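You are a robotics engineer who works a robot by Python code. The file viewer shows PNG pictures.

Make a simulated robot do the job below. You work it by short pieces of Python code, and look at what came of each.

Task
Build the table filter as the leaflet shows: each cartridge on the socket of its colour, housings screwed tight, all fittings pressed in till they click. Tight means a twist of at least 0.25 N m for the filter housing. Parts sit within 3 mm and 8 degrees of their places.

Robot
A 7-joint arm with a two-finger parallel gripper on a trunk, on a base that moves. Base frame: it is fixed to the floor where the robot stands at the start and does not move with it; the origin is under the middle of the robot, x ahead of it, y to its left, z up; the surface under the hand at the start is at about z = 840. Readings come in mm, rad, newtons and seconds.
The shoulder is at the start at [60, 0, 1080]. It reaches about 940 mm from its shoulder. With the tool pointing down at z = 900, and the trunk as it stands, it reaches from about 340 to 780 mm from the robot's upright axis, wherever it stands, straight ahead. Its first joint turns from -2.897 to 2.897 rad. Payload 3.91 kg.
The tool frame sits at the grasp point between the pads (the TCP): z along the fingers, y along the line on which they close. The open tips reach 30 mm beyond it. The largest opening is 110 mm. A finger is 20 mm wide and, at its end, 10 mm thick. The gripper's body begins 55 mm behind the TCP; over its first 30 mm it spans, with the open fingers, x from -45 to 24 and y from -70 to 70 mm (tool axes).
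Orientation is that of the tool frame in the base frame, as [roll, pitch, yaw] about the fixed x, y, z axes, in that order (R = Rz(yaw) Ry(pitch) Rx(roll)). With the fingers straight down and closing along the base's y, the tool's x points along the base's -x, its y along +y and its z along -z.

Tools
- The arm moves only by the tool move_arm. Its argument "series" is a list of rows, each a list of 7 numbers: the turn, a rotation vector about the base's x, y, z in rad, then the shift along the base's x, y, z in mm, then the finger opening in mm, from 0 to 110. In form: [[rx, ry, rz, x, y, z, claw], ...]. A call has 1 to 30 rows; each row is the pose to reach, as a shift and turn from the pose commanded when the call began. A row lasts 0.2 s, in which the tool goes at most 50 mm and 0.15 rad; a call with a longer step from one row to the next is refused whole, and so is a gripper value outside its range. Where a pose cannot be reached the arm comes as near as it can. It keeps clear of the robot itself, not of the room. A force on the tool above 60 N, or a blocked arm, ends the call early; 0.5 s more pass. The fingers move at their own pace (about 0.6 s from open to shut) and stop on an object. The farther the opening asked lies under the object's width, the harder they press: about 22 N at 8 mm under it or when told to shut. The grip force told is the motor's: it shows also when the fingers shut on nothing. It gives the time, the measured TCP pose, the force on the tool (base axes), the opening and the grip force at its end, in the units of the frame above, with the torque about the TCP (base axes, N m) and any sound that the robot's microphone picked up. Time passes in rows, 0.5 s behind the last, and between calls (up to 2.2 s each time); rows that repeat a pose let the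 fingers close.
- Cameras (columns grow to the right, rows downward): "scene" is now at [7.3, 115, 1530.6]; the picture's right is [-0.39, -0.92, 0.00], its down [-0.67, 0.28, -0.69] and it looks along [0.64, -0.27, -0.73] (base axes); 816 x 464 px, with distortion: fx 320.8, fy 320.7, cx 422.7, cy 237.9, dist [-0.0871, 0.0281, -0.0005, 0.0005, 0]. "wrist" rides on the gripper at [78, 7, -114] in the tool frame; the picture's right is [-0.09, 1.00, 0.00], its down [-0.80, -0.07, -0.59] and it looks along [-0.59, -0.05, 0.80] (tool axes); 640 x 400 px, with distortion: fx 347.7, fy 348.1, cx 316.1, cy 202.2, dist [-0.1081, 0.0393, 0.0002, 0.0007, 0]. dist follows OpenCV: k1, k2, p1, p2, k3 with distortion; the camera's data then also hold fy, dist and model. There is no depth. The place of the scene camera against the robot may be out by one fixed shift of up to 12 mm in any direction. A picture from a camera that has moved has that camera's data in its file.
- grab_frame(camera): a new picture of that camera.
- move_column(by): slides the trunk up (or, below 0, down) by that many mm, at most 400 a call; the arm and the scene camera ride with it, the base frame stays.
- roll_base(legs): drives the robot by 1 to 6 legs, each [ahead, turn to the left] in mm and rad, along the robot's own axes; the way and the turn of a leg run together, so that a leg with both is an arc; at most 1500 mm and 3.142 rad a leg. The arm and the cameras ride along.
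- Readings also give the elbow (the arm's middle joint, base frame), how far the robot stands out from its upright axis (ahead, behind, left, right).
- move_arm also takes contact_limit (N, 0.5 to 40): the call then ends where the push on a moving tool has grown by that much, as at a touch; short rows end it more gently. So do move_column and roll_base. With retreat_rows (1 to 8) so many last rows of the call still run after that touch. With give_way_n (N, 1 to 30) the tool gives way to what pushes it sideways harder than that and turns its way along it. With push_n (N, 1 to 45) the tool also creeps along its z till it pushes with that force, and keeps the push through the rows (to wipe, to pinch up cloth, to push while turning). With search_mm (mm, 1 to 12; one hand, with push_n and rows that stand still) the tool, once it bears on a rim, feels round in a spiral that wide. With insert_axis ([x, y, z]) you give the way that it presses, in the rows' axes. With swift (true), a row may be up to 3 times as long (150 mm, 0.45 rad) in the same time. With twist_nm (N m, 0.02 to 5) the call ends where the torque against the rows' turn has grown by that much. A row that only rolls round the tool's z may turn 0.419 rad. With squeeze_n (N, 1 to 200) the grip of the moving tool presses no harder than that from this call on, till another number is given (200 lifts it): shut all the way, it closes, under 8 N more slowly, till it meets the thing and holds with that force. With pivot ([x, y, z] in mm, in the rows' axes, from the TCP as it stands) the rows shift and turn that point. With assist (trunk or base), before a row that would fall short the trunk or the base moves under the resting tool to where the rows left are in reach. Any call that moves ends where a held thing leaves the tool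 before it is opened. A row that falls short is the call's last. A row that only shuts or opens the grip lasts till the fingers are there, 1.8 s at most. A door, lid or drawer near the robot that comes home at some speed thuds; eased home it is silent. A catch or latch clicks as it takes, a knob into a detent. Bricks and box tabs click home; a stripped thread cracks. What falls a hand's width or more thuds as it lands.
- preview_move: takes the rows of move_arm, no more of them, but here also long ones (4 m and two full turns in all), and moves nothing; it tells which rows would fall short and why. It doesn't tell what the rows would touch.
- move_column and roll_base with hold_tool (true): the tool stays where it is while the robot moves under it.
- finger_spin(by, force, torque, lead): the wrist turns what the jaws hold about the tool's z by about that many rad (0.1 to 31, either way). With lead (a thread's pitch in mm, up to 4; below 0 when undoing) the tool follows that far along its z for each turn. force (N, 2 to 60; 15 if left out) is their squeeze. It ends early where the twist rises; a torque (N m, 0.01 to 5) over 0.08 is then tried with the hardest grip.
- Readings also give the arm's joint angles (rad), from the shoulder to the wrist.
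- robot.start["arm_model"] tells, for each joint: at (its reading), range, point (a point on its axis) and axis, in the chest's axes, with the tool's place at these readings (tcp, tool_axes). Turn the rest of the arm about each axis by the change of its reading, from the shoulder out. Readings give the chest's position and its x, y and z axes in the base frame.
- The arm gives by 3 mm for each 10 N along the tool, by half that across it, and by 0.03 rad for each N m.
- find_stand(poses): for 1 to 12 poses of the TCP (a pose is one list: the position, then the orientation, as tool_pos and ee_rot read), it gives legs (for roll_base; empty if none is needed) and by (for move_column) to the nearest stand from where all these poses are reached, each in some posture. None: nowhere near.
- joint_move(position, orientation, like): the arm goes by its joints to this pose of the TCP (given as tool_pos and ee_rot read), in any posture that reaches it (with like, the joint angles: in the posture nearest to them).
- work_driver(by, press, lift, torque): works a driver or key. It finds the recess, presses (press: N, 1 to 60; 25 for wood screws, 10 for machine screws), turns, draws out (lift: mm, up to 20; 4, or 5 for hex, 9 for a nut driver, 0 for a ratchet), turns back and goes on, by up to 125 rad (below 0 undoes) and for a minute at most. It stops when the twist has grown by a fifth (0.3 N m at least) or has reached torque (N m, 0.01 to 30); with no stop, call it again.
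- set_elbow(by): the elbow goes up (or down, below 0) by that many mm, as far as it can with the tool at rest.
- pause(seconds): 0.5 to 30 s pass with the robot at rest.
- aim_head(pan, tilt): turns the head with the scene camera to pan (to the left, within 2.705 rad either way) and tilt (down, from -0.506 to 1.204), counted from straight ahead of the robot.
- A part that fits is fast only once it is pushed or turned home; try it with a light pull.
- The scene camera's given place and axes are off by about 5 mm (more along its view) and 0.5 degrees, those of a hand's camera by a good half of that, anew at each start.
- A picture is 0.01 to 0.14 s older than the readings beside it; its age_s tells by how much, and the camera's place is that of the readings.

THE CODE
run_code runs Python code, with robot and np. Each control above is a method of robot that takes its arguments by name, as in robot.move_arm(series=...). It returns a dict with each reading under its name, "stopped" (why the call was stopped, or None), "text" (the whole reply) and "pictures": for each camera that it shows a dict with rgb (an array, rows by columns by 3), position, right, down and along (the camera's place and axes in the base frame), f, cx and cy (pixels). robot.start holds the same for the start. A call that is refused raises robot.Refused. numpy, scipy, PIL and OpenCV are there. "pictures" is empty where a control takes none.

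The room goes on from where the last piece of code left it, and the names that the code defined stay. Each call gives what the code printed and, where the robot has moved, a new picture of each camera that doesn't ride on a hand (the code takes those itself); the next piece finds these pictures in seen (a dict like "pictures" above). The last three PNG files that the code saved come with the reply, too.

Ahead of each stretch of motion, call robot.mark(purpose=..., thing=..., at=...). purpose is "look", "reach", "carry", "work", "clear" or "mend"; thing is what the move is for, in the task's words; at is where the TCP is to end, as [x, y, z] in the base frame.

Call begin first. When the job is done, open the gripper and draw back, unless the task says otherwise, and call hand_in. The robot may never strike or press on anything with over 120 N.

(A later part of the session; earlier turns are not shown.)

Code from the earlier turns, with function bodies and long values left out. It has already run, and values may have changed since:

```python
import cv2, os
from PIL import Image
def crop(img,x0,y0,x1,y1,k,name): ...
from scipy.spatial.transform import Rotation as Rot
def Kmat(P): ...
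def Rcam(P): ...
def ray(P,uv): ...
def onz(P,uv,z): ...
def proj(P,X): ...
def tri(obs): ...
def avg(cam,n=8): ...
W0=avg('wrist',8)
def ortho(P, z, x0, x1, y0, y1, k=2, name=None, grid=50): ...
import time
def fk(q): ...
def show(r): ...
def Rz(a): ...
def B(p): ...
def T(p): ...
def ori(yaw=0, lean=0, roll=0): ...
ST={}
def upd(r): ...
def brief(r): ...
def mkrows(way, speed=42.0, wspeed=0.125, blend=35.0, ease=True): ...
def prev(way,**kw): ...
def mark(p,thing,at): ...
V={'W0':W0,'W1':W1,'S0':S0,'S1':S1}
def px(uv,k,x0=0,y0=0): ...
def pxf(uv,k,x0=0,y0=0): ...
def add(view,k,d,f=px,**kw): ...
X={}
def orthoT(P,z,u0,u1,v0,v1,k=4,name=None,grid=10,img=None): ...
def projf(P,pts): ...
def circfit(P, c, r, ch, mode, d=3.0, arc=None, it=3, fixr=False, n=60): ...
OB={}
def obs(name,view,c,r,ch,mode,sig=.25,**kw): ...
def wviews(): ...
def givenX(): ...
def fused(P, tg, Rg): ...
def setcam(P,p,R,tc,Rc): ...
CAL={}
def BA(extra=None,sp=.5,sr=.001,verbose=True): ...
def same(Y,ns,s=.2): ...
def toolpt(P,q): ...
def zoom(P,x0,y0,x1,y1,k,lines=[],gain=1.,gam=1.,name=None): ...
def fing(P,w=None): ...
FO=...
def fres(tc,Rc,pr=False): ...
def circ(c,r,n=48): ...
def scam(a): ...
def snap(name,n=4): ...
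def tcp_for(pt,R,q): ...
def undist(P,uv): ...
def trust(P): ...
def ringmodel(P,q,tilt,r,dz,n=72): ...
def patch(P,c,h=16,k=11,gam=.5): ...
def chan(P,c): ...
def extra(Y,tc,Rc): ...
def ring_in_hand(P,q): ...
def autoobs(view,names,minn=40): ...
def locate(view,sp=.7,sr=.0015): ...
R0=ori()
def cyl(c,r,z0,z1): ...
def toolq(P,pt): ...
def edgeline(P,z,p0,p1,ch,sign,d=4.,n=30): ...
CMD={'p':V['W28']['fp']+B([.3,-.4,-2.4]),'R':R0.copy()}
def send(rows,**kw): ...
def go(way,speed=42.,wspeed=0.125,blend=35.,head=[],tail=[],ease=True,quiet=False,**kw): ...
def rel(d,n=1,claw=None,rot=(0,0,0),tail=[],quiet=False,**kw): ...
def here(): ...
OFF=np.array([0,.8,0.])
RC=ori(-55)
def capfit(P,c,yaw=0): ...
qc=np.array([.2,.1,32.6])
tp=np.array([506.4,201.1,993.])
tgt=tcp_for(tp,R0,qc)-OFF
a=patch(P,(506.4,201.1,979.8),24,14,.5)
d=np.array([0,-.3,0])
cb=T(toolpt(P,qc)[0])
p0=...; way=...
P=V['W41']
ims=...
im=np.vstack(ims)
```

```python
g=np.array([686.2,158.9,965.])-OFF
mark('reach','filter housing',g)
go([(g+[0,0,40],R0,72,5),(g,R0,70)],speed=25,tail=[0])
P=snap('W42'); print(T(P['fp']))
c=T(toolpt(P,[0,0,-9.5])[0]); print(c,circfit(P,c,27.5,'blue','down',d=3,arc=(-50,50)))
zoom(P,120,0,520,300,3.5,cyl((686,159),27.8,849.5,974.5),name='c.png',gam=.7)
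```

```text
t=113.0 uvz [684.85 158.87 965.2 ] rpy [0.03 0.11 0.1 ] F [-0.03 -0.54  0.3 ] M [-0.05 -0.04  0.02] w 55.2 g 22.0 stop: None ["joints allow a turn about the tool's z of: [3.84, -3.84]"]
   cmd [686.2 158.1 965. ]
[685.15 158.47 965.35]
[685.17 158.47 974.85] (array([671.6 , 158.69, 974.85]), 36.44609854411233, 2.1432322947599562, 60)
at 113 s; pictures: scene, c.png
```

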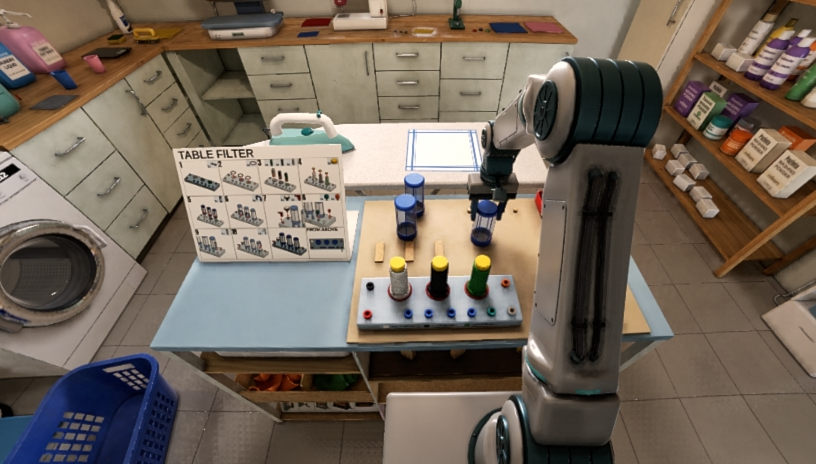

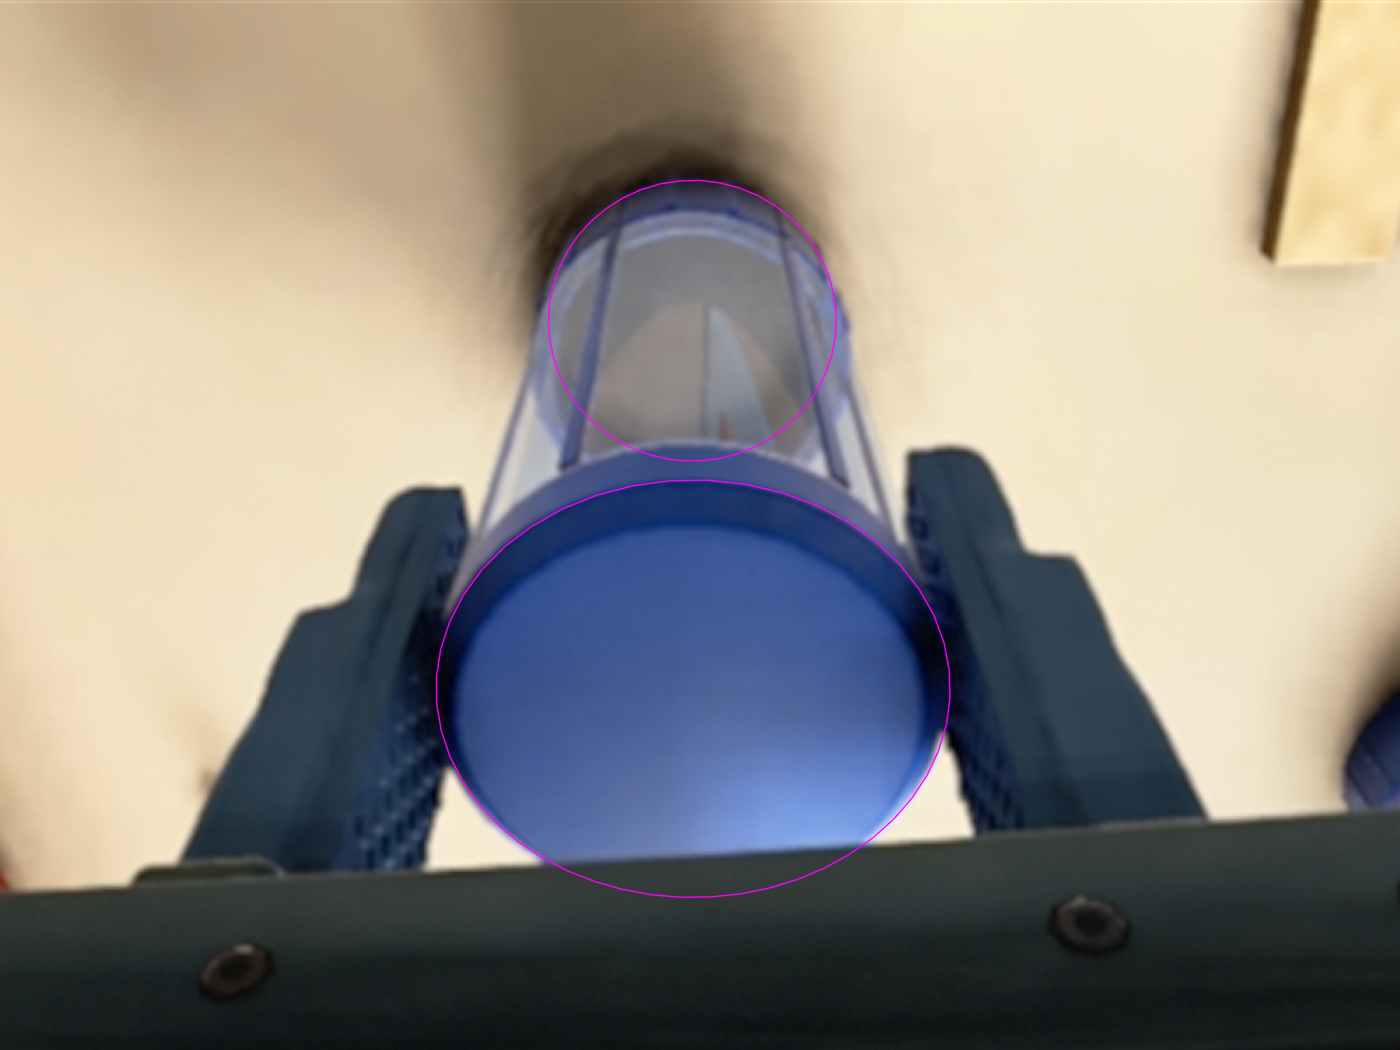

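```python
qH=np.array([-.8,.2,115.8])
OFF=np.array([-.1,.7,0.])
p0=here(); s_=X['sG']; tgt=tcp_for([s_[0],s_[1],899],R0,qH)-OFF
way=[(p0+[0,0,150],R0,0,70),(tgt+[0,0,135],R0,0,22),(tgt+[0,0,100],R0,0,1)]
prev(way+[(tgt,R0,0)])
mark('carry','filter housing',tgt-[0,0,8])
ST['p']=CMD['p'].copy(); ST['R']=CMD['R'].copy()
rows=mkrows(way,40).tolist(); last=np.array(rows[-1])
for dz in (12,30,50,70,86,96,100): rows.append(list(last-[0,0,0,0,0,dz,0]))
print(len(rows)); r=send(rows); brief(r)
P=snap('W43'); autoobs('W43',['pT','pW','pO'],25); locate('W43')
cb=T(toolpt(P,qH)[0]); print('bottom',cb,'socket',s_,'err',T(P['fp'])-here())
zoom(P,0,0,640,300,2.3,[circ(cb,27.8)],name='c.png',gam=.7)
zoom(P,250,20,390,150,8,[],name='a.png',gam=.7)
```

```text
13 every row is in reach
18
t=116.9 uvz [ 505.71  199.9  1014.6 ] rpy [0.09 0.17 0.1 ] F [-0.22 -0.92 -2.2 ] M [-0.02 -0.04  0.01] w 55.2 g 22.5 stop: None ["joints allow a turn about the tool's z of: [2.967, -3.142]"]
pT fail
pW [-0.25 -0.96] r=4.90 sg=0.11 n=25 
pO [-0.27 -0.79] r=4.93 sg=0.07 n=60 
W43 shift [ 0.26  0.67 -0.1 ] rot [ 0.31 -0.29 -0.01] res [ 0.15  0.11  0.37 -0.1 ] TCP [ 506.11  200.2  1014.77] rpy [0.12 0.18 0.03]
bottom [506.54 200.64 898.97] socket [506.39 200.34 893.88] err [ 0.42  0.76 -0.03]
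at 117 s; pictures: scene, c.png, a.png
```

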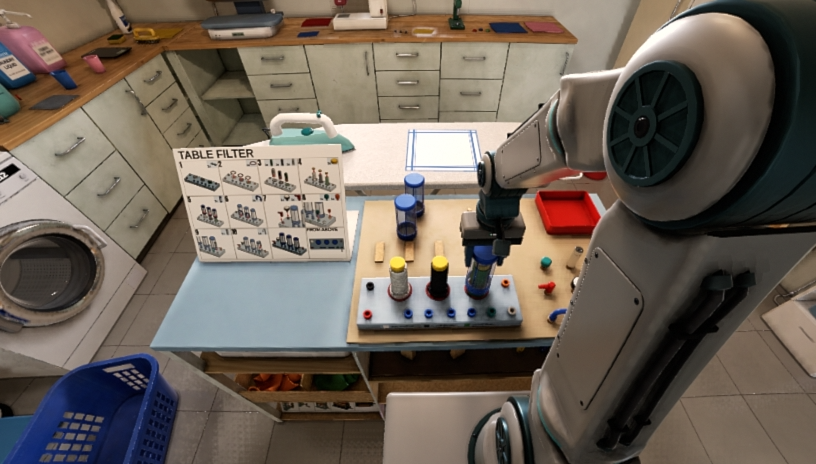

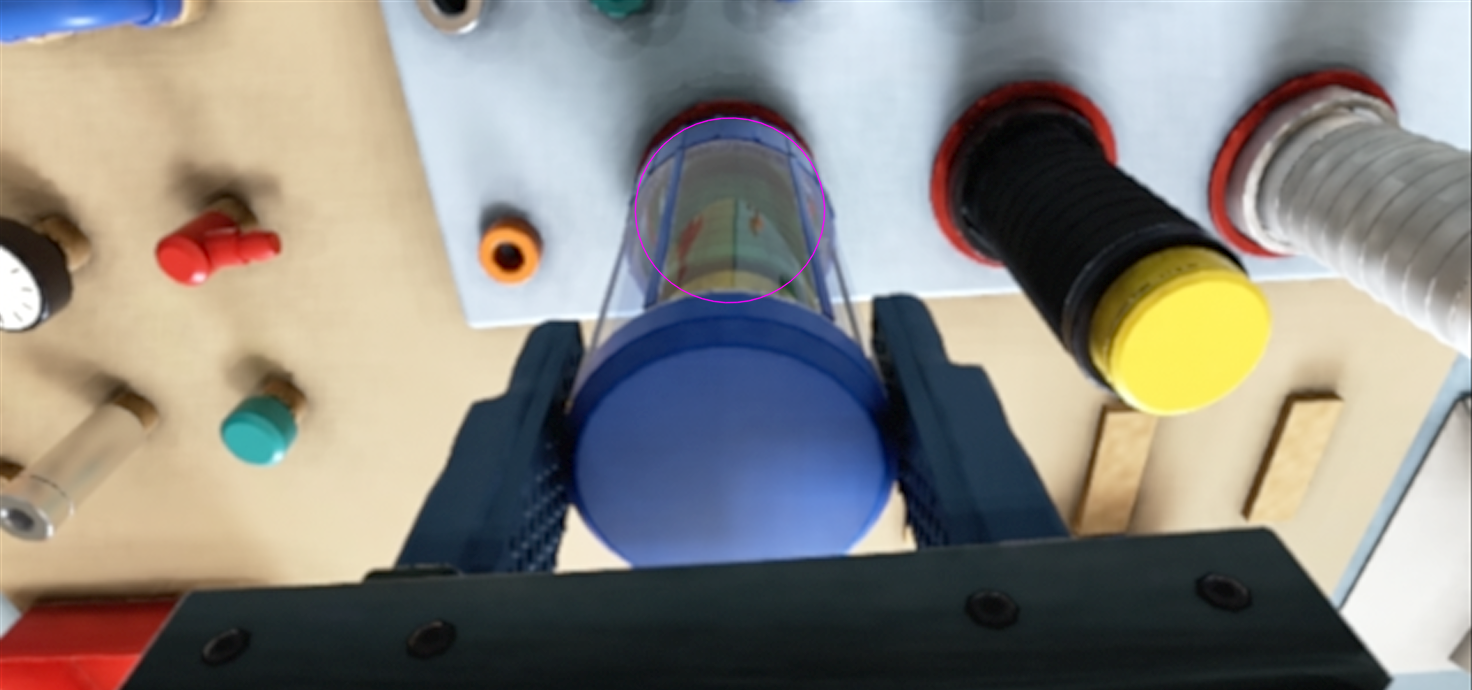

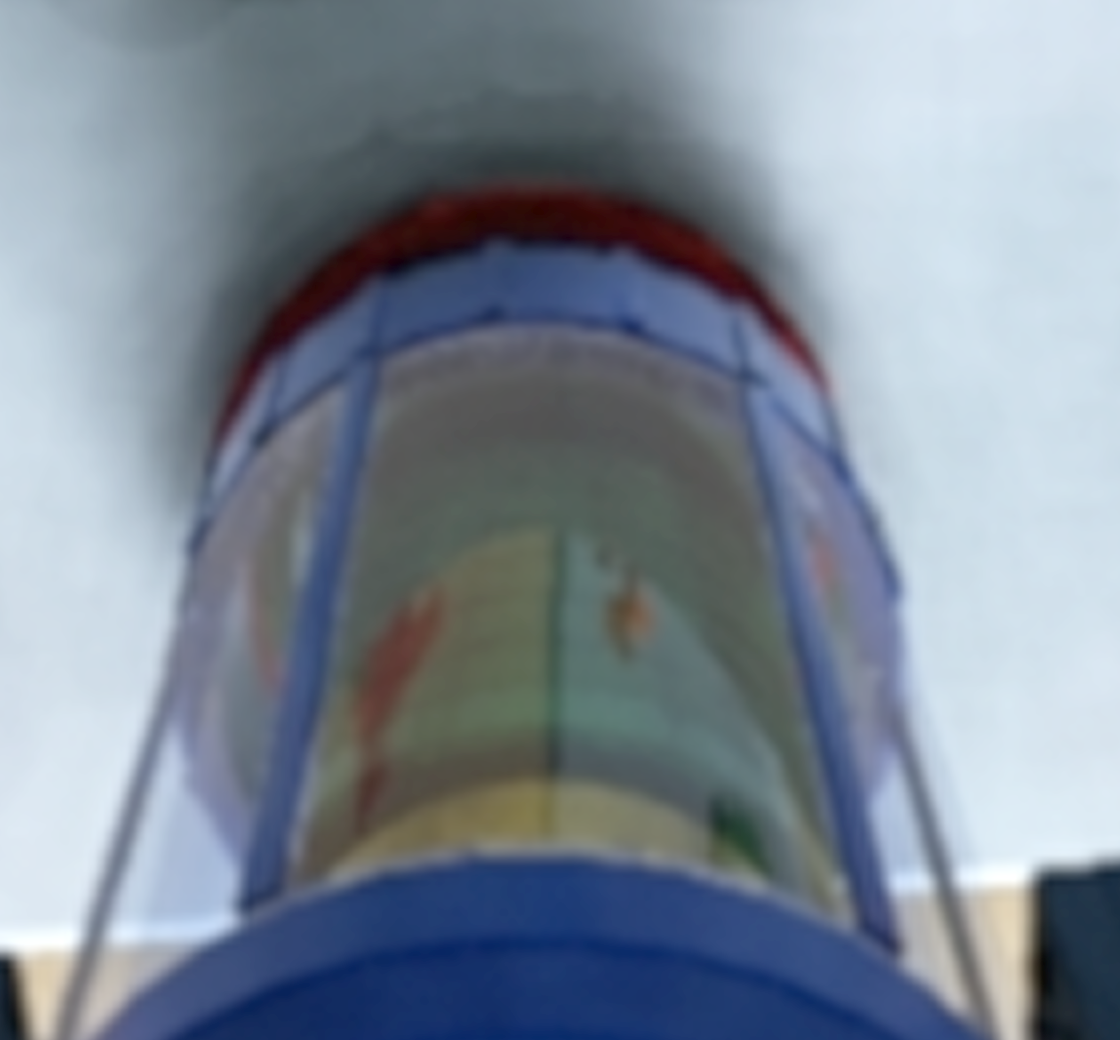

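```python
p0=here()
go([(p0+[-.2,0,-17],R0,0)],speed=2.5,contact_limit=5,ease=False)
P=snap('W44'); autoobs('W44',['pW','pO'],25); locate('W44')
cb=T(toolpt(P,qH)[0]); print('bottom',cb,'socket',s_)
zoom(P,250,20,390,150,7,[],name='a.png',gam=.7)
```

```text
t=118.6 uvz [ 506.06  201.07 1007.4 ] rpy [0.09 0.11 0.1 ] F [ 0.06 -0.19 -3.1 ] M [-0.02 -0.01 -0.02] w 55.2 g 22.3 stop: stopped in row 6: the force on the tool changed by as much as was asked; the commanded pose now lies on the row's line, as far along as the tool got ["joints allow a turn about the tool's z of: [2.967, -3.142]", "stopped in row 6: the force on the tool changed by as much as was asked; the commanded pose now lies on the row's line, as far along as the tool got"]
   cmd [ 506.06  201.07 1007.4 ]
pW [0.78 0.24] r=4.88 sg=0.09 n=31 
pO [0.45 0.51] r=4.97 sg=0.10 n=60 
W44 shift [-0.5  -0.35  0.13] rot [-0.15  0.25 -0.25] res [-0.3   0.16  0.2  -0.62] TCP [ 505.41  200.35 1007.98] rpy [0.09 0.09 0.04]
bottom [506.02 200.74 892.18] socket [506.39 200.34 893.88]
at 119 s; pictures: scene, a.png
```

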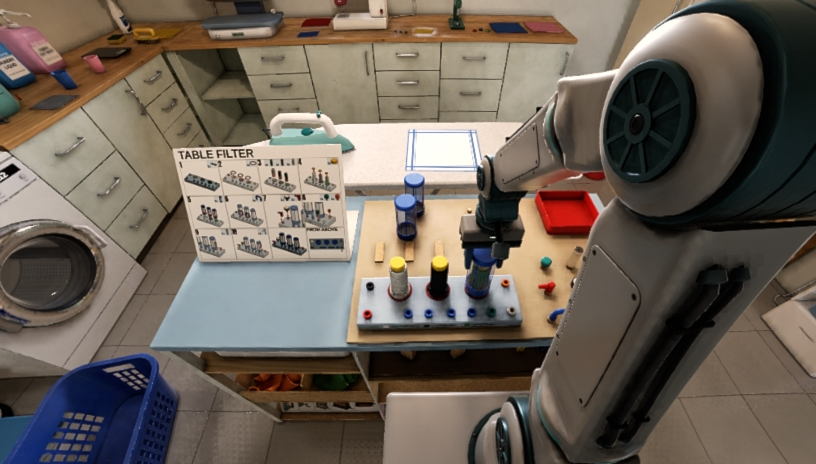

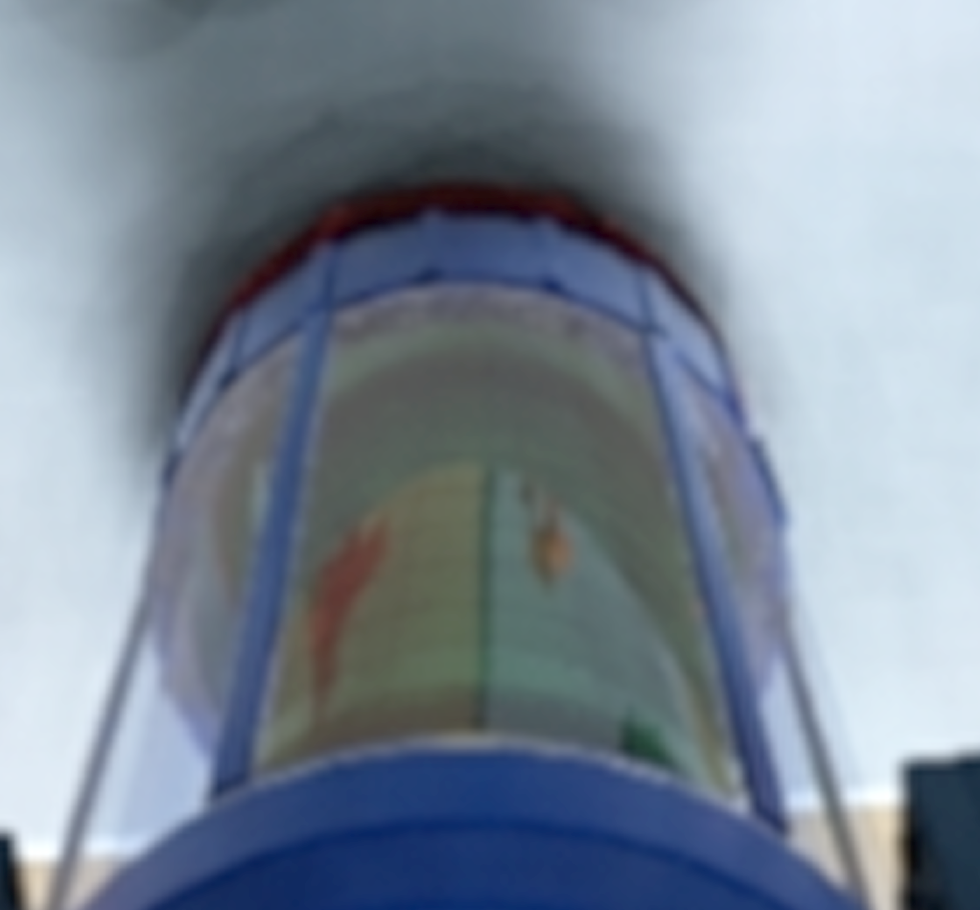

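```python
CMD['p']=V['W44']['fp']-B(OFF); CMD['R']=R0.copy()
z0=T(V['W44']['fp'])[2]
def turn(a,n,piv=None,**kw):
    rows=[[0,0,-a*(i+1)/n,0,0,0,ST['claw']] for i in range(n)]
    if piv is not None: kw['pivot']=list(B(piv))
    r=send(rows,**kw); brief(r); return r
mark('work','filter housing',T(V['W44']['fp'])+[0,0,-5])
r=turn(2.7,10,piv=[.9,.1,0],push_n=5,twist_nm=.35)
print(r['joint angles'])
P=snap('W45'); print(T(P['fp']),z0)
zoom(P,0,0,640,300,2.3,[circ(X[n],5) for n in ('pO','pT','pW','pB4','pB3')],name='c.png',gam=.7)
```

```text
t=121.0 uvz [ 510.14  201.15 1006.7 ] rpy [   0.09    0.34 -154.82] F [6.58 2.39 1.9 ] M [-0.03  0.16  0.04] w 55.2 g 22.1 stop: None ["joints allow a turn about the tool's z of: [0.349, -5.934]"]
[-0.274, 0.15, -0.211, 2.278, 0.049, 0.714, 2.704]
[ 510.86  202.96 1006.63] 1007.9800884923367
at 121 s; pictures: scene, c.png
```

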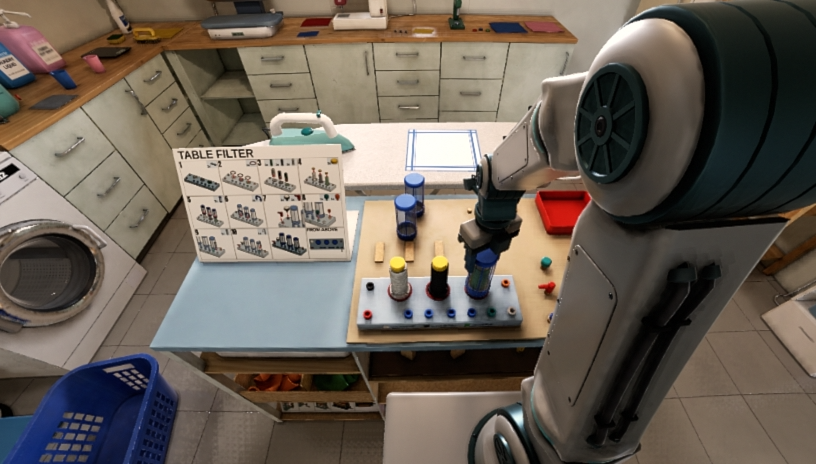

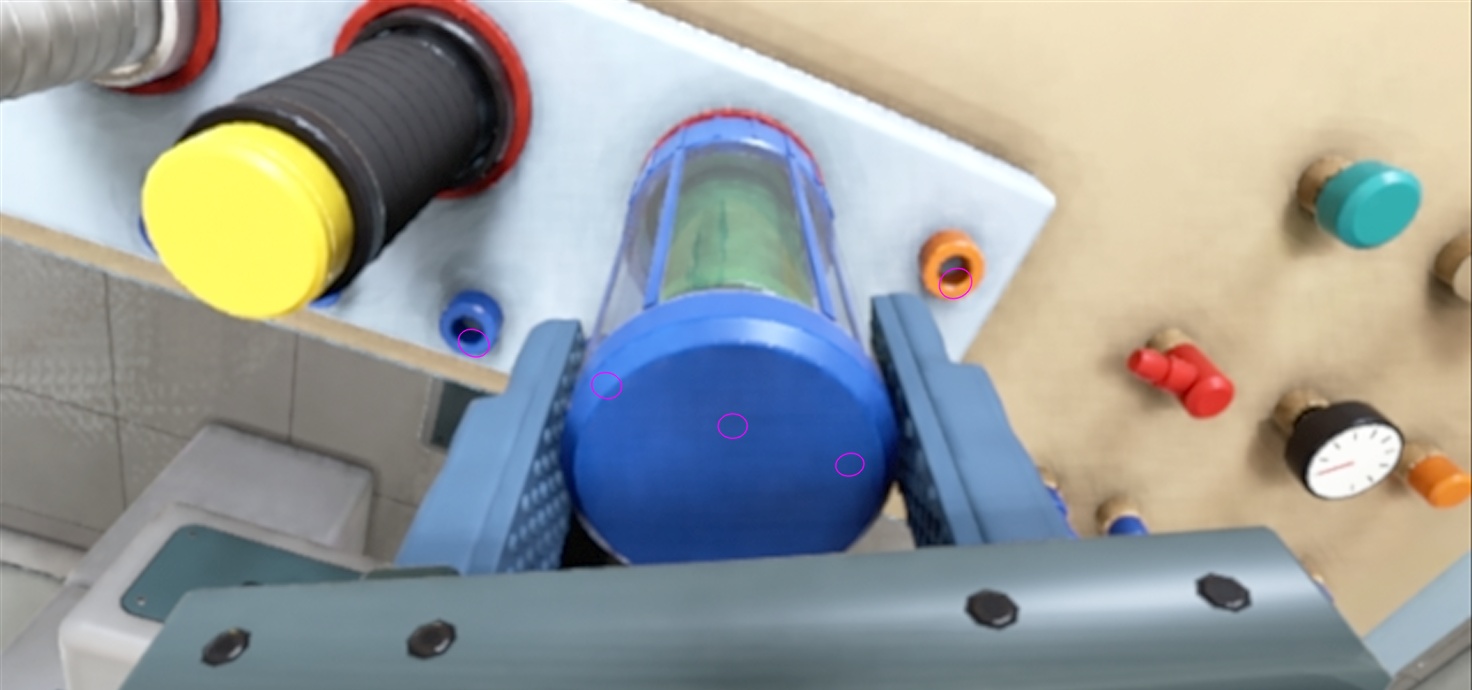

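```python
P=V['W45']
def obs2(n,v,uv,r,ch,mode,d,sig=.35,z=None,**kw):
    c=T(onz(V[v],uv,X[n][2] if z is None else z)); c,rr=obs(n,v,c,r,ch,mode,d=d,sig=sig,**kw); print('   diff',c-X[n]); return c
obs2('pO','W45',px((953,270),2.3),5,'R','up',2)
obs2('pB3','W45',px((471,330),2.3),5.2,'B','up',2)
obs2('gauge','W45',px((1354,462),2.3),16.7,'lum','down',2.5)
obs('gauge','W43',X['gauge'],16.7,'lum','down',d=2.5,sig=.8); OB['gauge'].pop('W43')
obs('gauge','W39',X['gauge'],16.7,'lum','down',d=2.5,sig=.6)
zoom(P,380,70,460,150,10,[circ(X['pO'],5)],name='a.png')
```

```text
pO W45 [519.56 132.54 892.  ] r=4.98 sg=0.08 n=60
   diff [3.7  2.37 0.  ]
pB3 W45 [447.47 268.96 892.  ] r=5.14 sg=0.24 n=60
   diff [4.   2.69 0.  ]
gauge W45 [508.94 -48.5  890.61] r=16.82 sg=0.12 n=60
   diff [2.73 2.83 0.  ]
gauge W43 [505.94 -52.27 890.61] r=17.18 sg=0.07 n=24
gauge W39 [506.17 -51.59 890.61] r=16.87 sg=0.07 n=34
at 121 s; pictures: a.png
```

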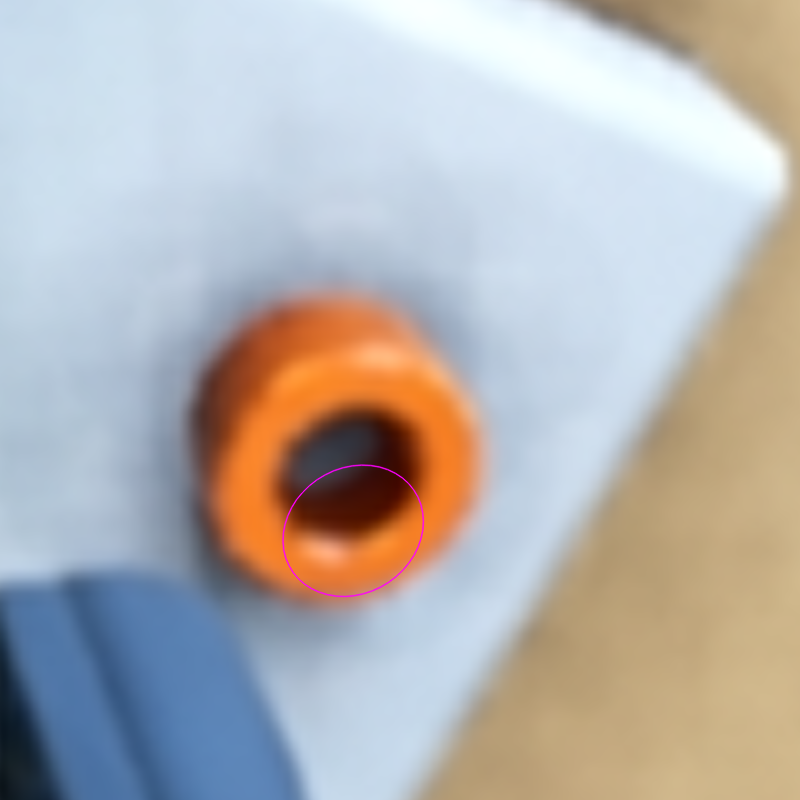

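```python
def fres(tc,Rc,pr=False):
    Q={k:W0[k] for k in ['f','fy','cx','cy','dist']}; setcam(Q,np.zeros(3),np.eye(3),tc,Rc)
    def rr(a): return np.r_[((projf(Q,np.array([[sx*a[0]+a[3],sy*(w/2+a[1]),a[2]] for w,sy,sx,_ in FO]))-np.array([f[3] for f in FO]))/.4).ravel(),(a[0]-10)/.5,(a[1]-0)/2,(a[2]-30)/1.,a[3]/1.]
    a=np.array([10,1,30.,0]); r0=rr(a); J=np.array([(rr(a+.01*e)-r0)/.01 for e in np.eye(4)]).T
    a=a-np.linalg.lstsq(J,r0,rcond=None)[0]
    if pr: print('finger',a,rr(a))
    return list(rr(a))
old={k:np.array(v) for k,v in X.items()}; oldcal=dict(CAL)
t0=time.time(); s=BA(extra,verbose=0,sp=.6,sr=.0012); print(time.time()-t0,s.cost,s.x[:6],CAL['tc'],oldcal['tc'])
fres(CAL['tc'],CAL['Rc'],True)
for n in OB: print(n,X[n],X[n]-old[n])
for v in ['W38','W43','W44','W45']:
    P=V[v]; p,R=fused(P,CAL['tg'],CAL['Rg']); print(v,T(P['fp']),T(P['fp']-p),np.degrees(Rot.from_matrix(P['fR']@R.T).as_rotvec()),'tp',T(P['tp']),'cam',T(P['pos0']-P['fR']@CAL['tg']))
print(CAL['tg'])
```

```text
32.901143074035645 40.102862603061496 [-1.5  -1.56  0.83  0.9   0.83 -4.9 ] [  75.92    6.65 -114.37] [  77.66    6.79 -115.07]
finger [ 9.77  2.04 30.09 -1.61] [-1.18 -1.16 -0.48  0.47  0.27 -0.25 -0.79  0.62  0.37  0.96  1.07  0.83  0.55  0.27 -0.82 -2.28 -0.46  1.02  0.09 -1.61]
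gauge [507.88 -50.25 890.97] [1.66 1.08 0.37]
pO [517.83 130.8  892.11] [1.97 0.63 0.1 ]
sW [510.48 380.82 894.13] [1.89 0.38 0.15]
sG [508.4  200.88 893.94] [2.01 0.54 0.06]
gG [509.25 201.16 899.06] [ 1.98  0.53 -0.06]
gW [510.43 380.8  898.6 ] [1.9  0.34 0.21]
ring2 [645.76 362.47 861.82] [1.89 0.49 0.16]
ring3 [648.42 283.21 861.76] [1.94 0.6  0.11]
ring1 [646.3  439.55 861.78] [1.88 0.35 0.14]
pW [443.72 131.75 892.13] [1.99 0.42 0.13]
pT [444.49 176.66 892.15] [1.99 0.47 0.15]
pB4 [444.99 221.63 892.15] [1.97 0.43 0.13]
pB3 [445.42 266.72 892.15] [1.95 0.44 0.15]
pB2 [445.86 316.59 892.07] [2.2  0.38 0.09]
capA [657.62 -23.88 862.34] [1.82 0.95 0.05]
pK [521.49 450.74 892.11] [1.98 0.27 0.13]
pB1 [446.41 361.6  892.11] [2.1  0.31 0.11]
pR [446.92 451.15 892.12] [2.05 0.18 0.12]
W38 [ 419.22 -171.63  881.78] [0. 0. 0.] [0. 0. 0.] tp [ 419.51 -172.61  881.3 ] cam [ 418.92 -170.66  882.25]
W43 [ 506.24  200.47 1014.77] [0.41 0.72 0.01] [ 0.01 -0.02  0.01] tp [ 505.71  199.9  1014.6 ] cam [ 505.98  199.66 1014.94]
W44 [ 505.57  200.63 1007.96] [-0.32 -0.29  0.22] [-0.01  0.01 -0.  ] tp [ 506.06  201.07 1007.4 ] cam [ 505.7   200.75 1008.07]
W45 [ 510.77  201.96 1007.04] [-0.21 -0.8   0.52] [-0.02  0.02  0.1 ] tp [ 510.14  201.15 1006.7 ] cam [ 511.82  204.21 1006.36]
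[  77.42    8.21 -115.2 ]
at 121 s; pictures: none, as the robot has not moved
```

```python
X['sK']=(X['sW']+X['sG'])/2
for k in ['gK']: X[k]=X[k]+[1.95,.45,0]
print(T(CMD['p']))
mark('work','filter housing',[508.4,200.9,1006.5])
rows=[[0,0,0,0,0,0,65]]+[list(np.r_[0,0,2.7*t,B([1.3*t,0,0]),65]) for t in np.linspace(0,1,8)[1:]]
r=send(rows); brief(r)
P=snap('W46'); autoobs('W46',['pW','pO'],25); locate('W46')
def lidfit(P,c):
    a=circfit(P,c,25,'B','down',d=1.5,arc=(125,235),fixr=False); return a
print(lidfit(V['W44'],T(toolpt(V['W44'],[-2.7,.2,-11.7])[0])),T(V['W44']['fp']))
print(lidfit(P,(508.4,200.9,1018.5)))
zoom(P,0,0,640,300,2.3,[],name='c.png',gam=.7)
```

```text
[ 505.51  199.65 1007.98]
t=124.2 uvz [ 509.45  202.61 1004.7 ] rpy [0.26 0.   0.1 ] F [-0.09  0.28  0.  ] M [0.02 0.02 0.02] w 65.1 g 0.1 stop: None ["joints allow a turn about the tool's z of: [2.967, -3.142]"]
pW fail
pO [0.57 1.09] r=5.00 sg=0.10 n=60 
W46 shift [-0.53 -0.9   0.1 ] rot [-0.35  0.36 -0.18] res [-0.43 -0.14] TCP [ 508.7   201.6  1004.22] rpy [0.22 0.03 0.1 ]
(array([ 508.89,  200.66, 1019.65]), 24.926172811054947, 0.04869938820196375, 60) [ 505.57  200.63 1007.96]
(array([ 508.81,  200.97, 1018.5 ]), 24.694398672940547, 0.039420834404383535, 60)
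at 124 s; pictures: scene, c.png
```

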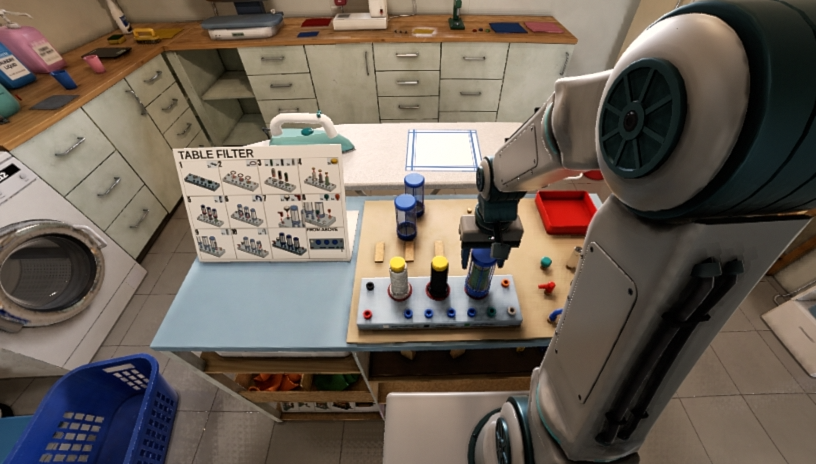

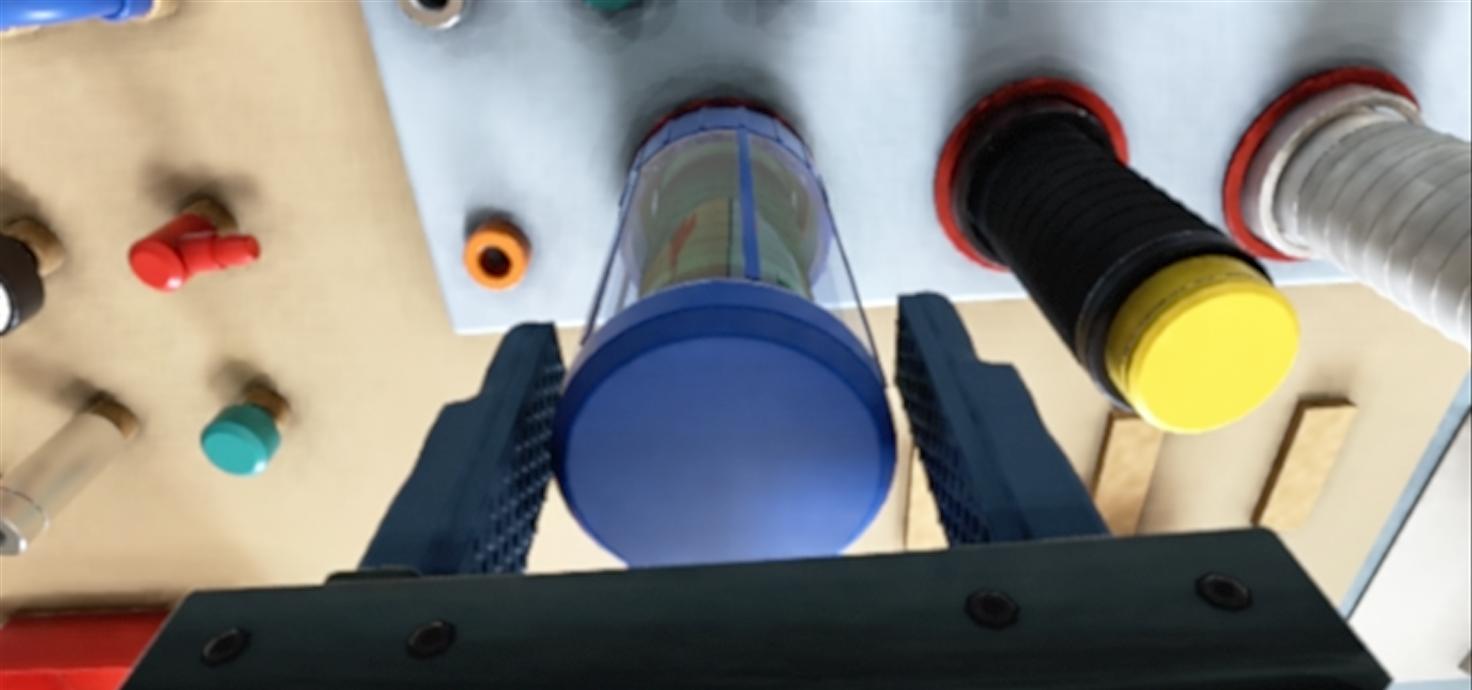

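```python
mark('work','filter housing',[508.4,200.9,996])
r=upd(robot.finger_spin(by=25,force=20,torque=0.38,lead=3)); print(r['text'])
ST['claw']=r['width']
P=snap('W47'); print(T(P['fp']))
zoom(P,0,0,640,300,2.3,[circ(X[n],5) for n in ('pO','pT','pW','pB4','pB3')],name='c.png',gam=.7)
```

```text
time_s: 182.9
tool_pos: [545.5, 32.2, 995.9]
ee_rot: [3.141, 0.004, 3.137]
wrist_force: [0.2, -0.1, 0.1]
mean force: [0.09, -0.03, 0.16]
moment: [0.0, -0.02, -0.02]
width: 69.9
grasp_force: 0.0
joint angles: [0.014, 0.168, 0.094, 2.297, -0.023, 0.674, -0.246]
elbow: [303.4, 94.7, 1448.2]
trunk travel left (down, up): [-526.0, 84.0]
robot x, y, heading: [151.8, 147.2, -0.347]
stands out: [459.0, 259.0, 258.0, 258.0]
chest position: [152.0, 145.9, 1080.7]
chest axes: [[0.9398, -0.3418, 0.0], [0.3418, 0.9398, -0.0001], [0.0001, 0.0001, 1.0]]
head pan, tilt: [0.0, 0.852]
fingers rolled: 16.109
strokes: 8
stopped: the twist at the wrist rose to the torque asked for
[508.08 201.08 995.25]
at 183 s; pictures: scene, c.png
```

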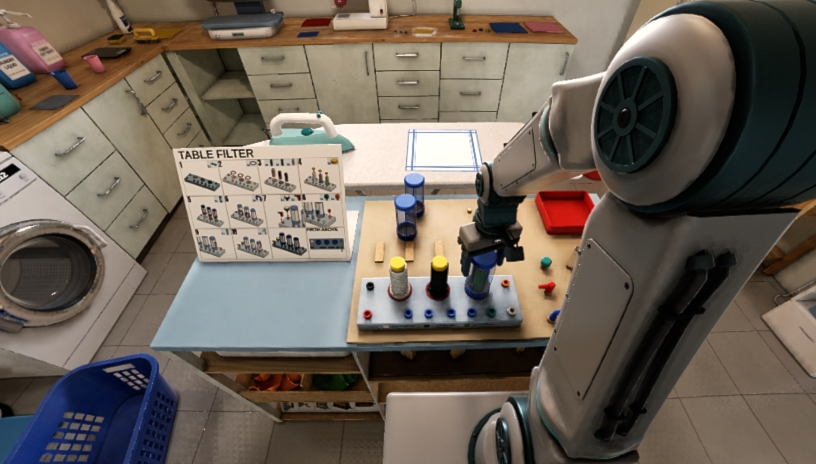

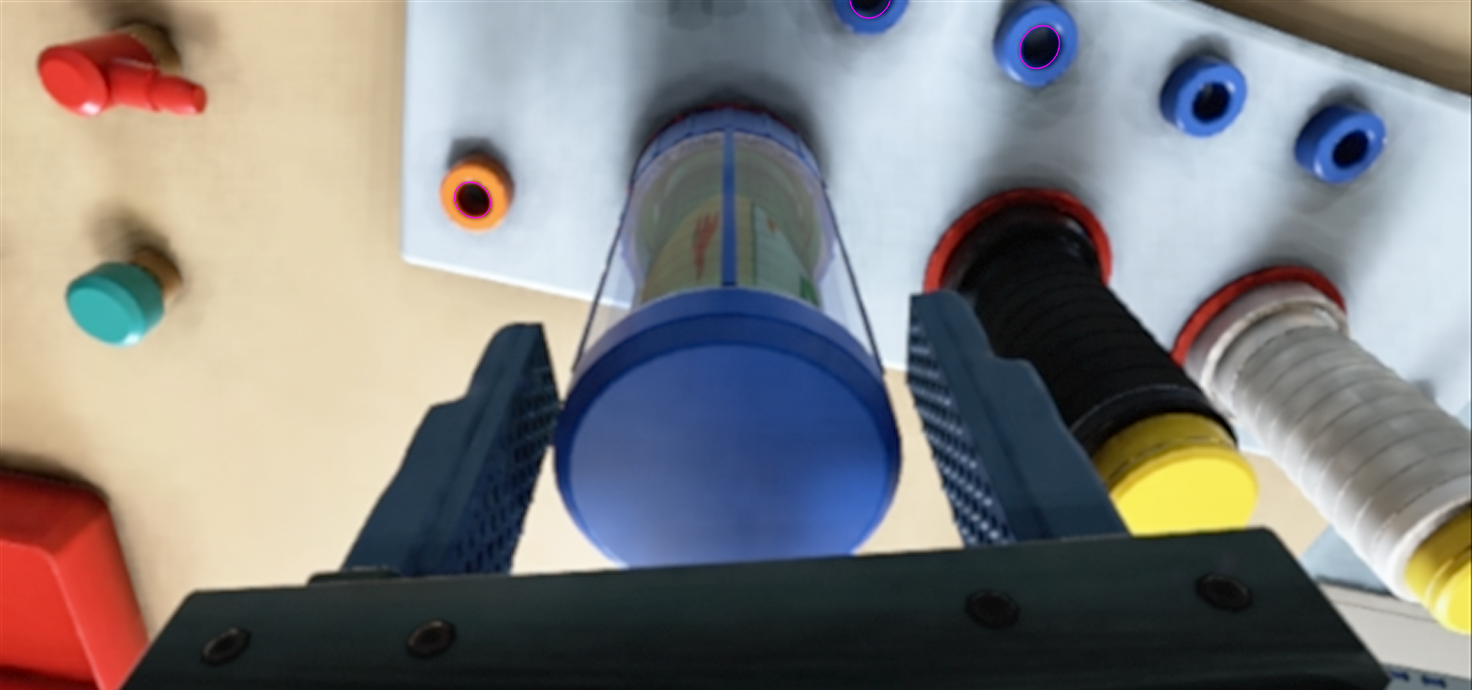

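```python
P=V['W47']; autoobs('W47',['pO','pB1','pB2','pB3','pB4'],30); locate('W47')
def lid(P,c,yaw):
    c,rr,sg,n=circfit(P,c,24.8,'B','down',d=1.8,arc=(125+yaw,235+yaw)); return c,rr,sg
for z in (1009,1011,1013): print(z,lid(P,(508.4,200.9,z),18))
CMD['p']=P['fp'].copy(); CMD['R']=P['fR'].copy(); OFF=np.zeros(3)
p0=here(); pre=np.array([718,366.4,1020.]); RH=ori(135)
way=[(p0+[0,0,72],ori(24),72,25),(pre+[0,0,40],ori(130),74,25),(pre,RH,74)]
prev(way,wspeed=.145)
mark('reach','filter housing',pre-[0,0,55])
go(way,wspeed=.145)
P=snap('W48'); print(T(P['fp']),ST['r']['joint angles'])
c=circfit(P,(718,366.4,974.5),27.5,'blue','down',d=4,arc=(35,235)); print(c)
zoom(P,0,0,640,300,2.3,cyl(c[0],27.6,849.5,974.5)+cyl((805.5,342),27.6,849.5,974.5),name='c.png')
```

```text
pO [-0.04  0.27] r=5.02 sg=0.11 n=60 
pB1 [-0.18  0.74] r=5.04 sg=0.16 n=60 
pB2 [-0.06  0.57] r=5.10 sg=0.09 n=60 
pB3 [-0.11  0.37] r=5.25 sg=0.10 n=60 
pB4 [-1.2   0.44] r=5.96 sg=0.18 n=21 REJ
W47 shift [ 0.11 -0.26 -0.31] rot [-0.6   0.01 -0.14] res [-0.08  0.08  0.34  0.05  0.08 -0.32 -0.5   0.13] TCP [508.2  200.82 994.94] rpy [ 0.01 -0.24 17.97]
1009 (array([ 510.03,  201.17, 1009.  ]), 25.137452998388856, 0.0466748780829097)
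1011 (array([ 508.5 ,  200.82, 1011.  ]), 24.63555122187817, 0.04573639555470771)
1013 (array([ 506.97,  200.46, 1013.  ]), 24.13218925212184, 0.04445652883201639)
18 every row is in reach
t=187.1 uvz [ 716.97  368.46 1021.2 ] rpy [  0.15   0.11 134.93] F [-0.73  0.29  0.6 ] M [ 0.03 -0.   -0.02] w 73.2 g 0.0 stop: None ["joints allow a turn about the tool's z of: [5.585, -1.571]"]
   cmd [ 718.   366.4 1020. ]
[ 718.48  368.45 1021.13] [-0.066, 0.698, 0.445, 1.405, -0.316, 1.11, -1.82]
(array([717.16, 365.16, 974.5 ]), 27.753070603713667, 0.10618843919953322, 60)
at 187 s; pictures: scene, c.png
```

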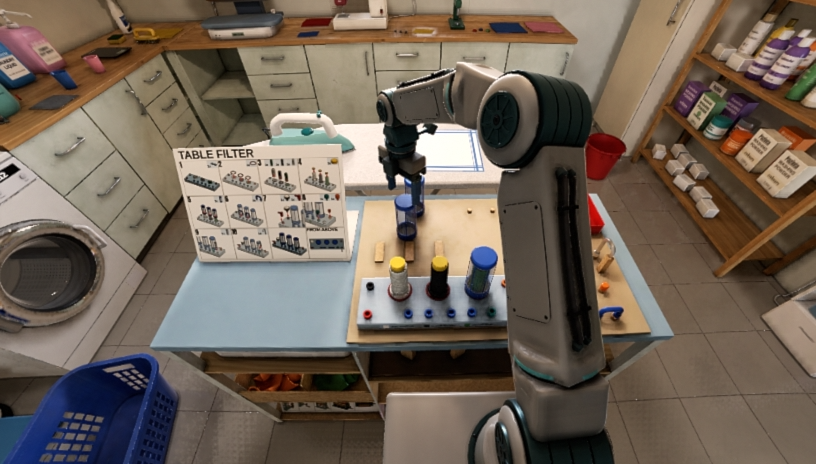

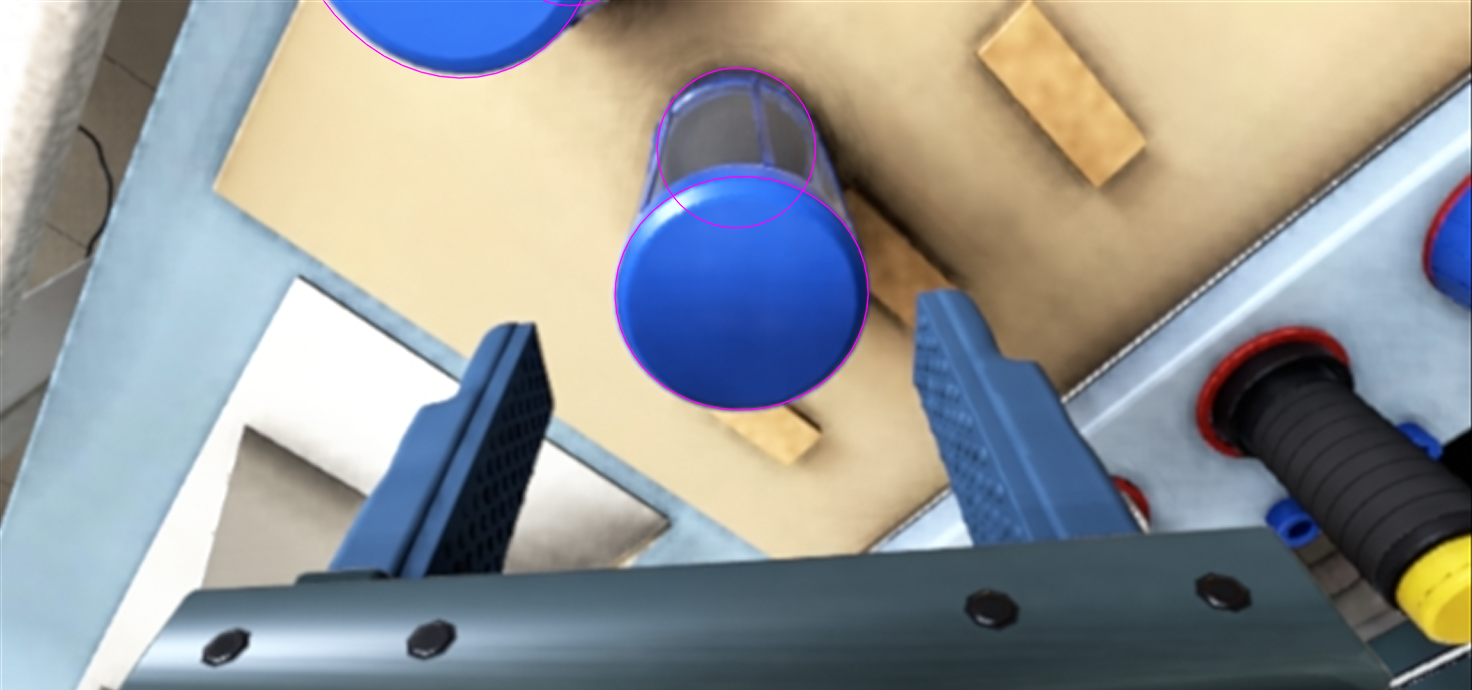

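```python
print(circfit(P,(806,341.5,974.5),27.5,'blue','down',d=4,arc=(95,200),fixr=True))
g=np.array([717.1,364.7,965.])
go([(g+[0,0,40],RH,72,5),(g,RH,70)],speed=25,tail=[0])
P=snap('W49'); print(T(P['fp']))
c=lid(P,(717.2,365.2,977),135); print(c,toolq(P,c[0]))
c=lid(V['W42'],(688,159.5,977),0); print(c,toolq(V['W42'],c[0]))
zoom(P,120,0,520,300,3,cyl((717.2,365.2),27.8,849.5,974.5),name='c.png',gam=.7)
```

```text
(array([805.21, 341.02, 974.5 ]), 27.5, 0.052452699236440886, 48)
t=189.3 uvz [717.43 364.82 965.7 ] rpy [  0.15   0.11 134.93] F [-0.41 -0.66  0.1 ] M [-0.02 -0.01  0.02] w 55.8 g 21.9 stop: None ["joints allow a turn about the tool's z of: [5.585, -1.571]"]
   cmd [717.1 364.7 965. ]
[718.28 365.27 965.64]
(array([718.23, 367.62, 977.  ]), 27.452409614310564, 0.2613487097048077) [ -1.68  -1.59 -11.37]
(array([688.3 , 158.75, 977.  ]), 24.976787002935655, 0.06809732015979646) [ -3.15   0.06 -11.76]
at 189 s; pictures: scene, c.png
```

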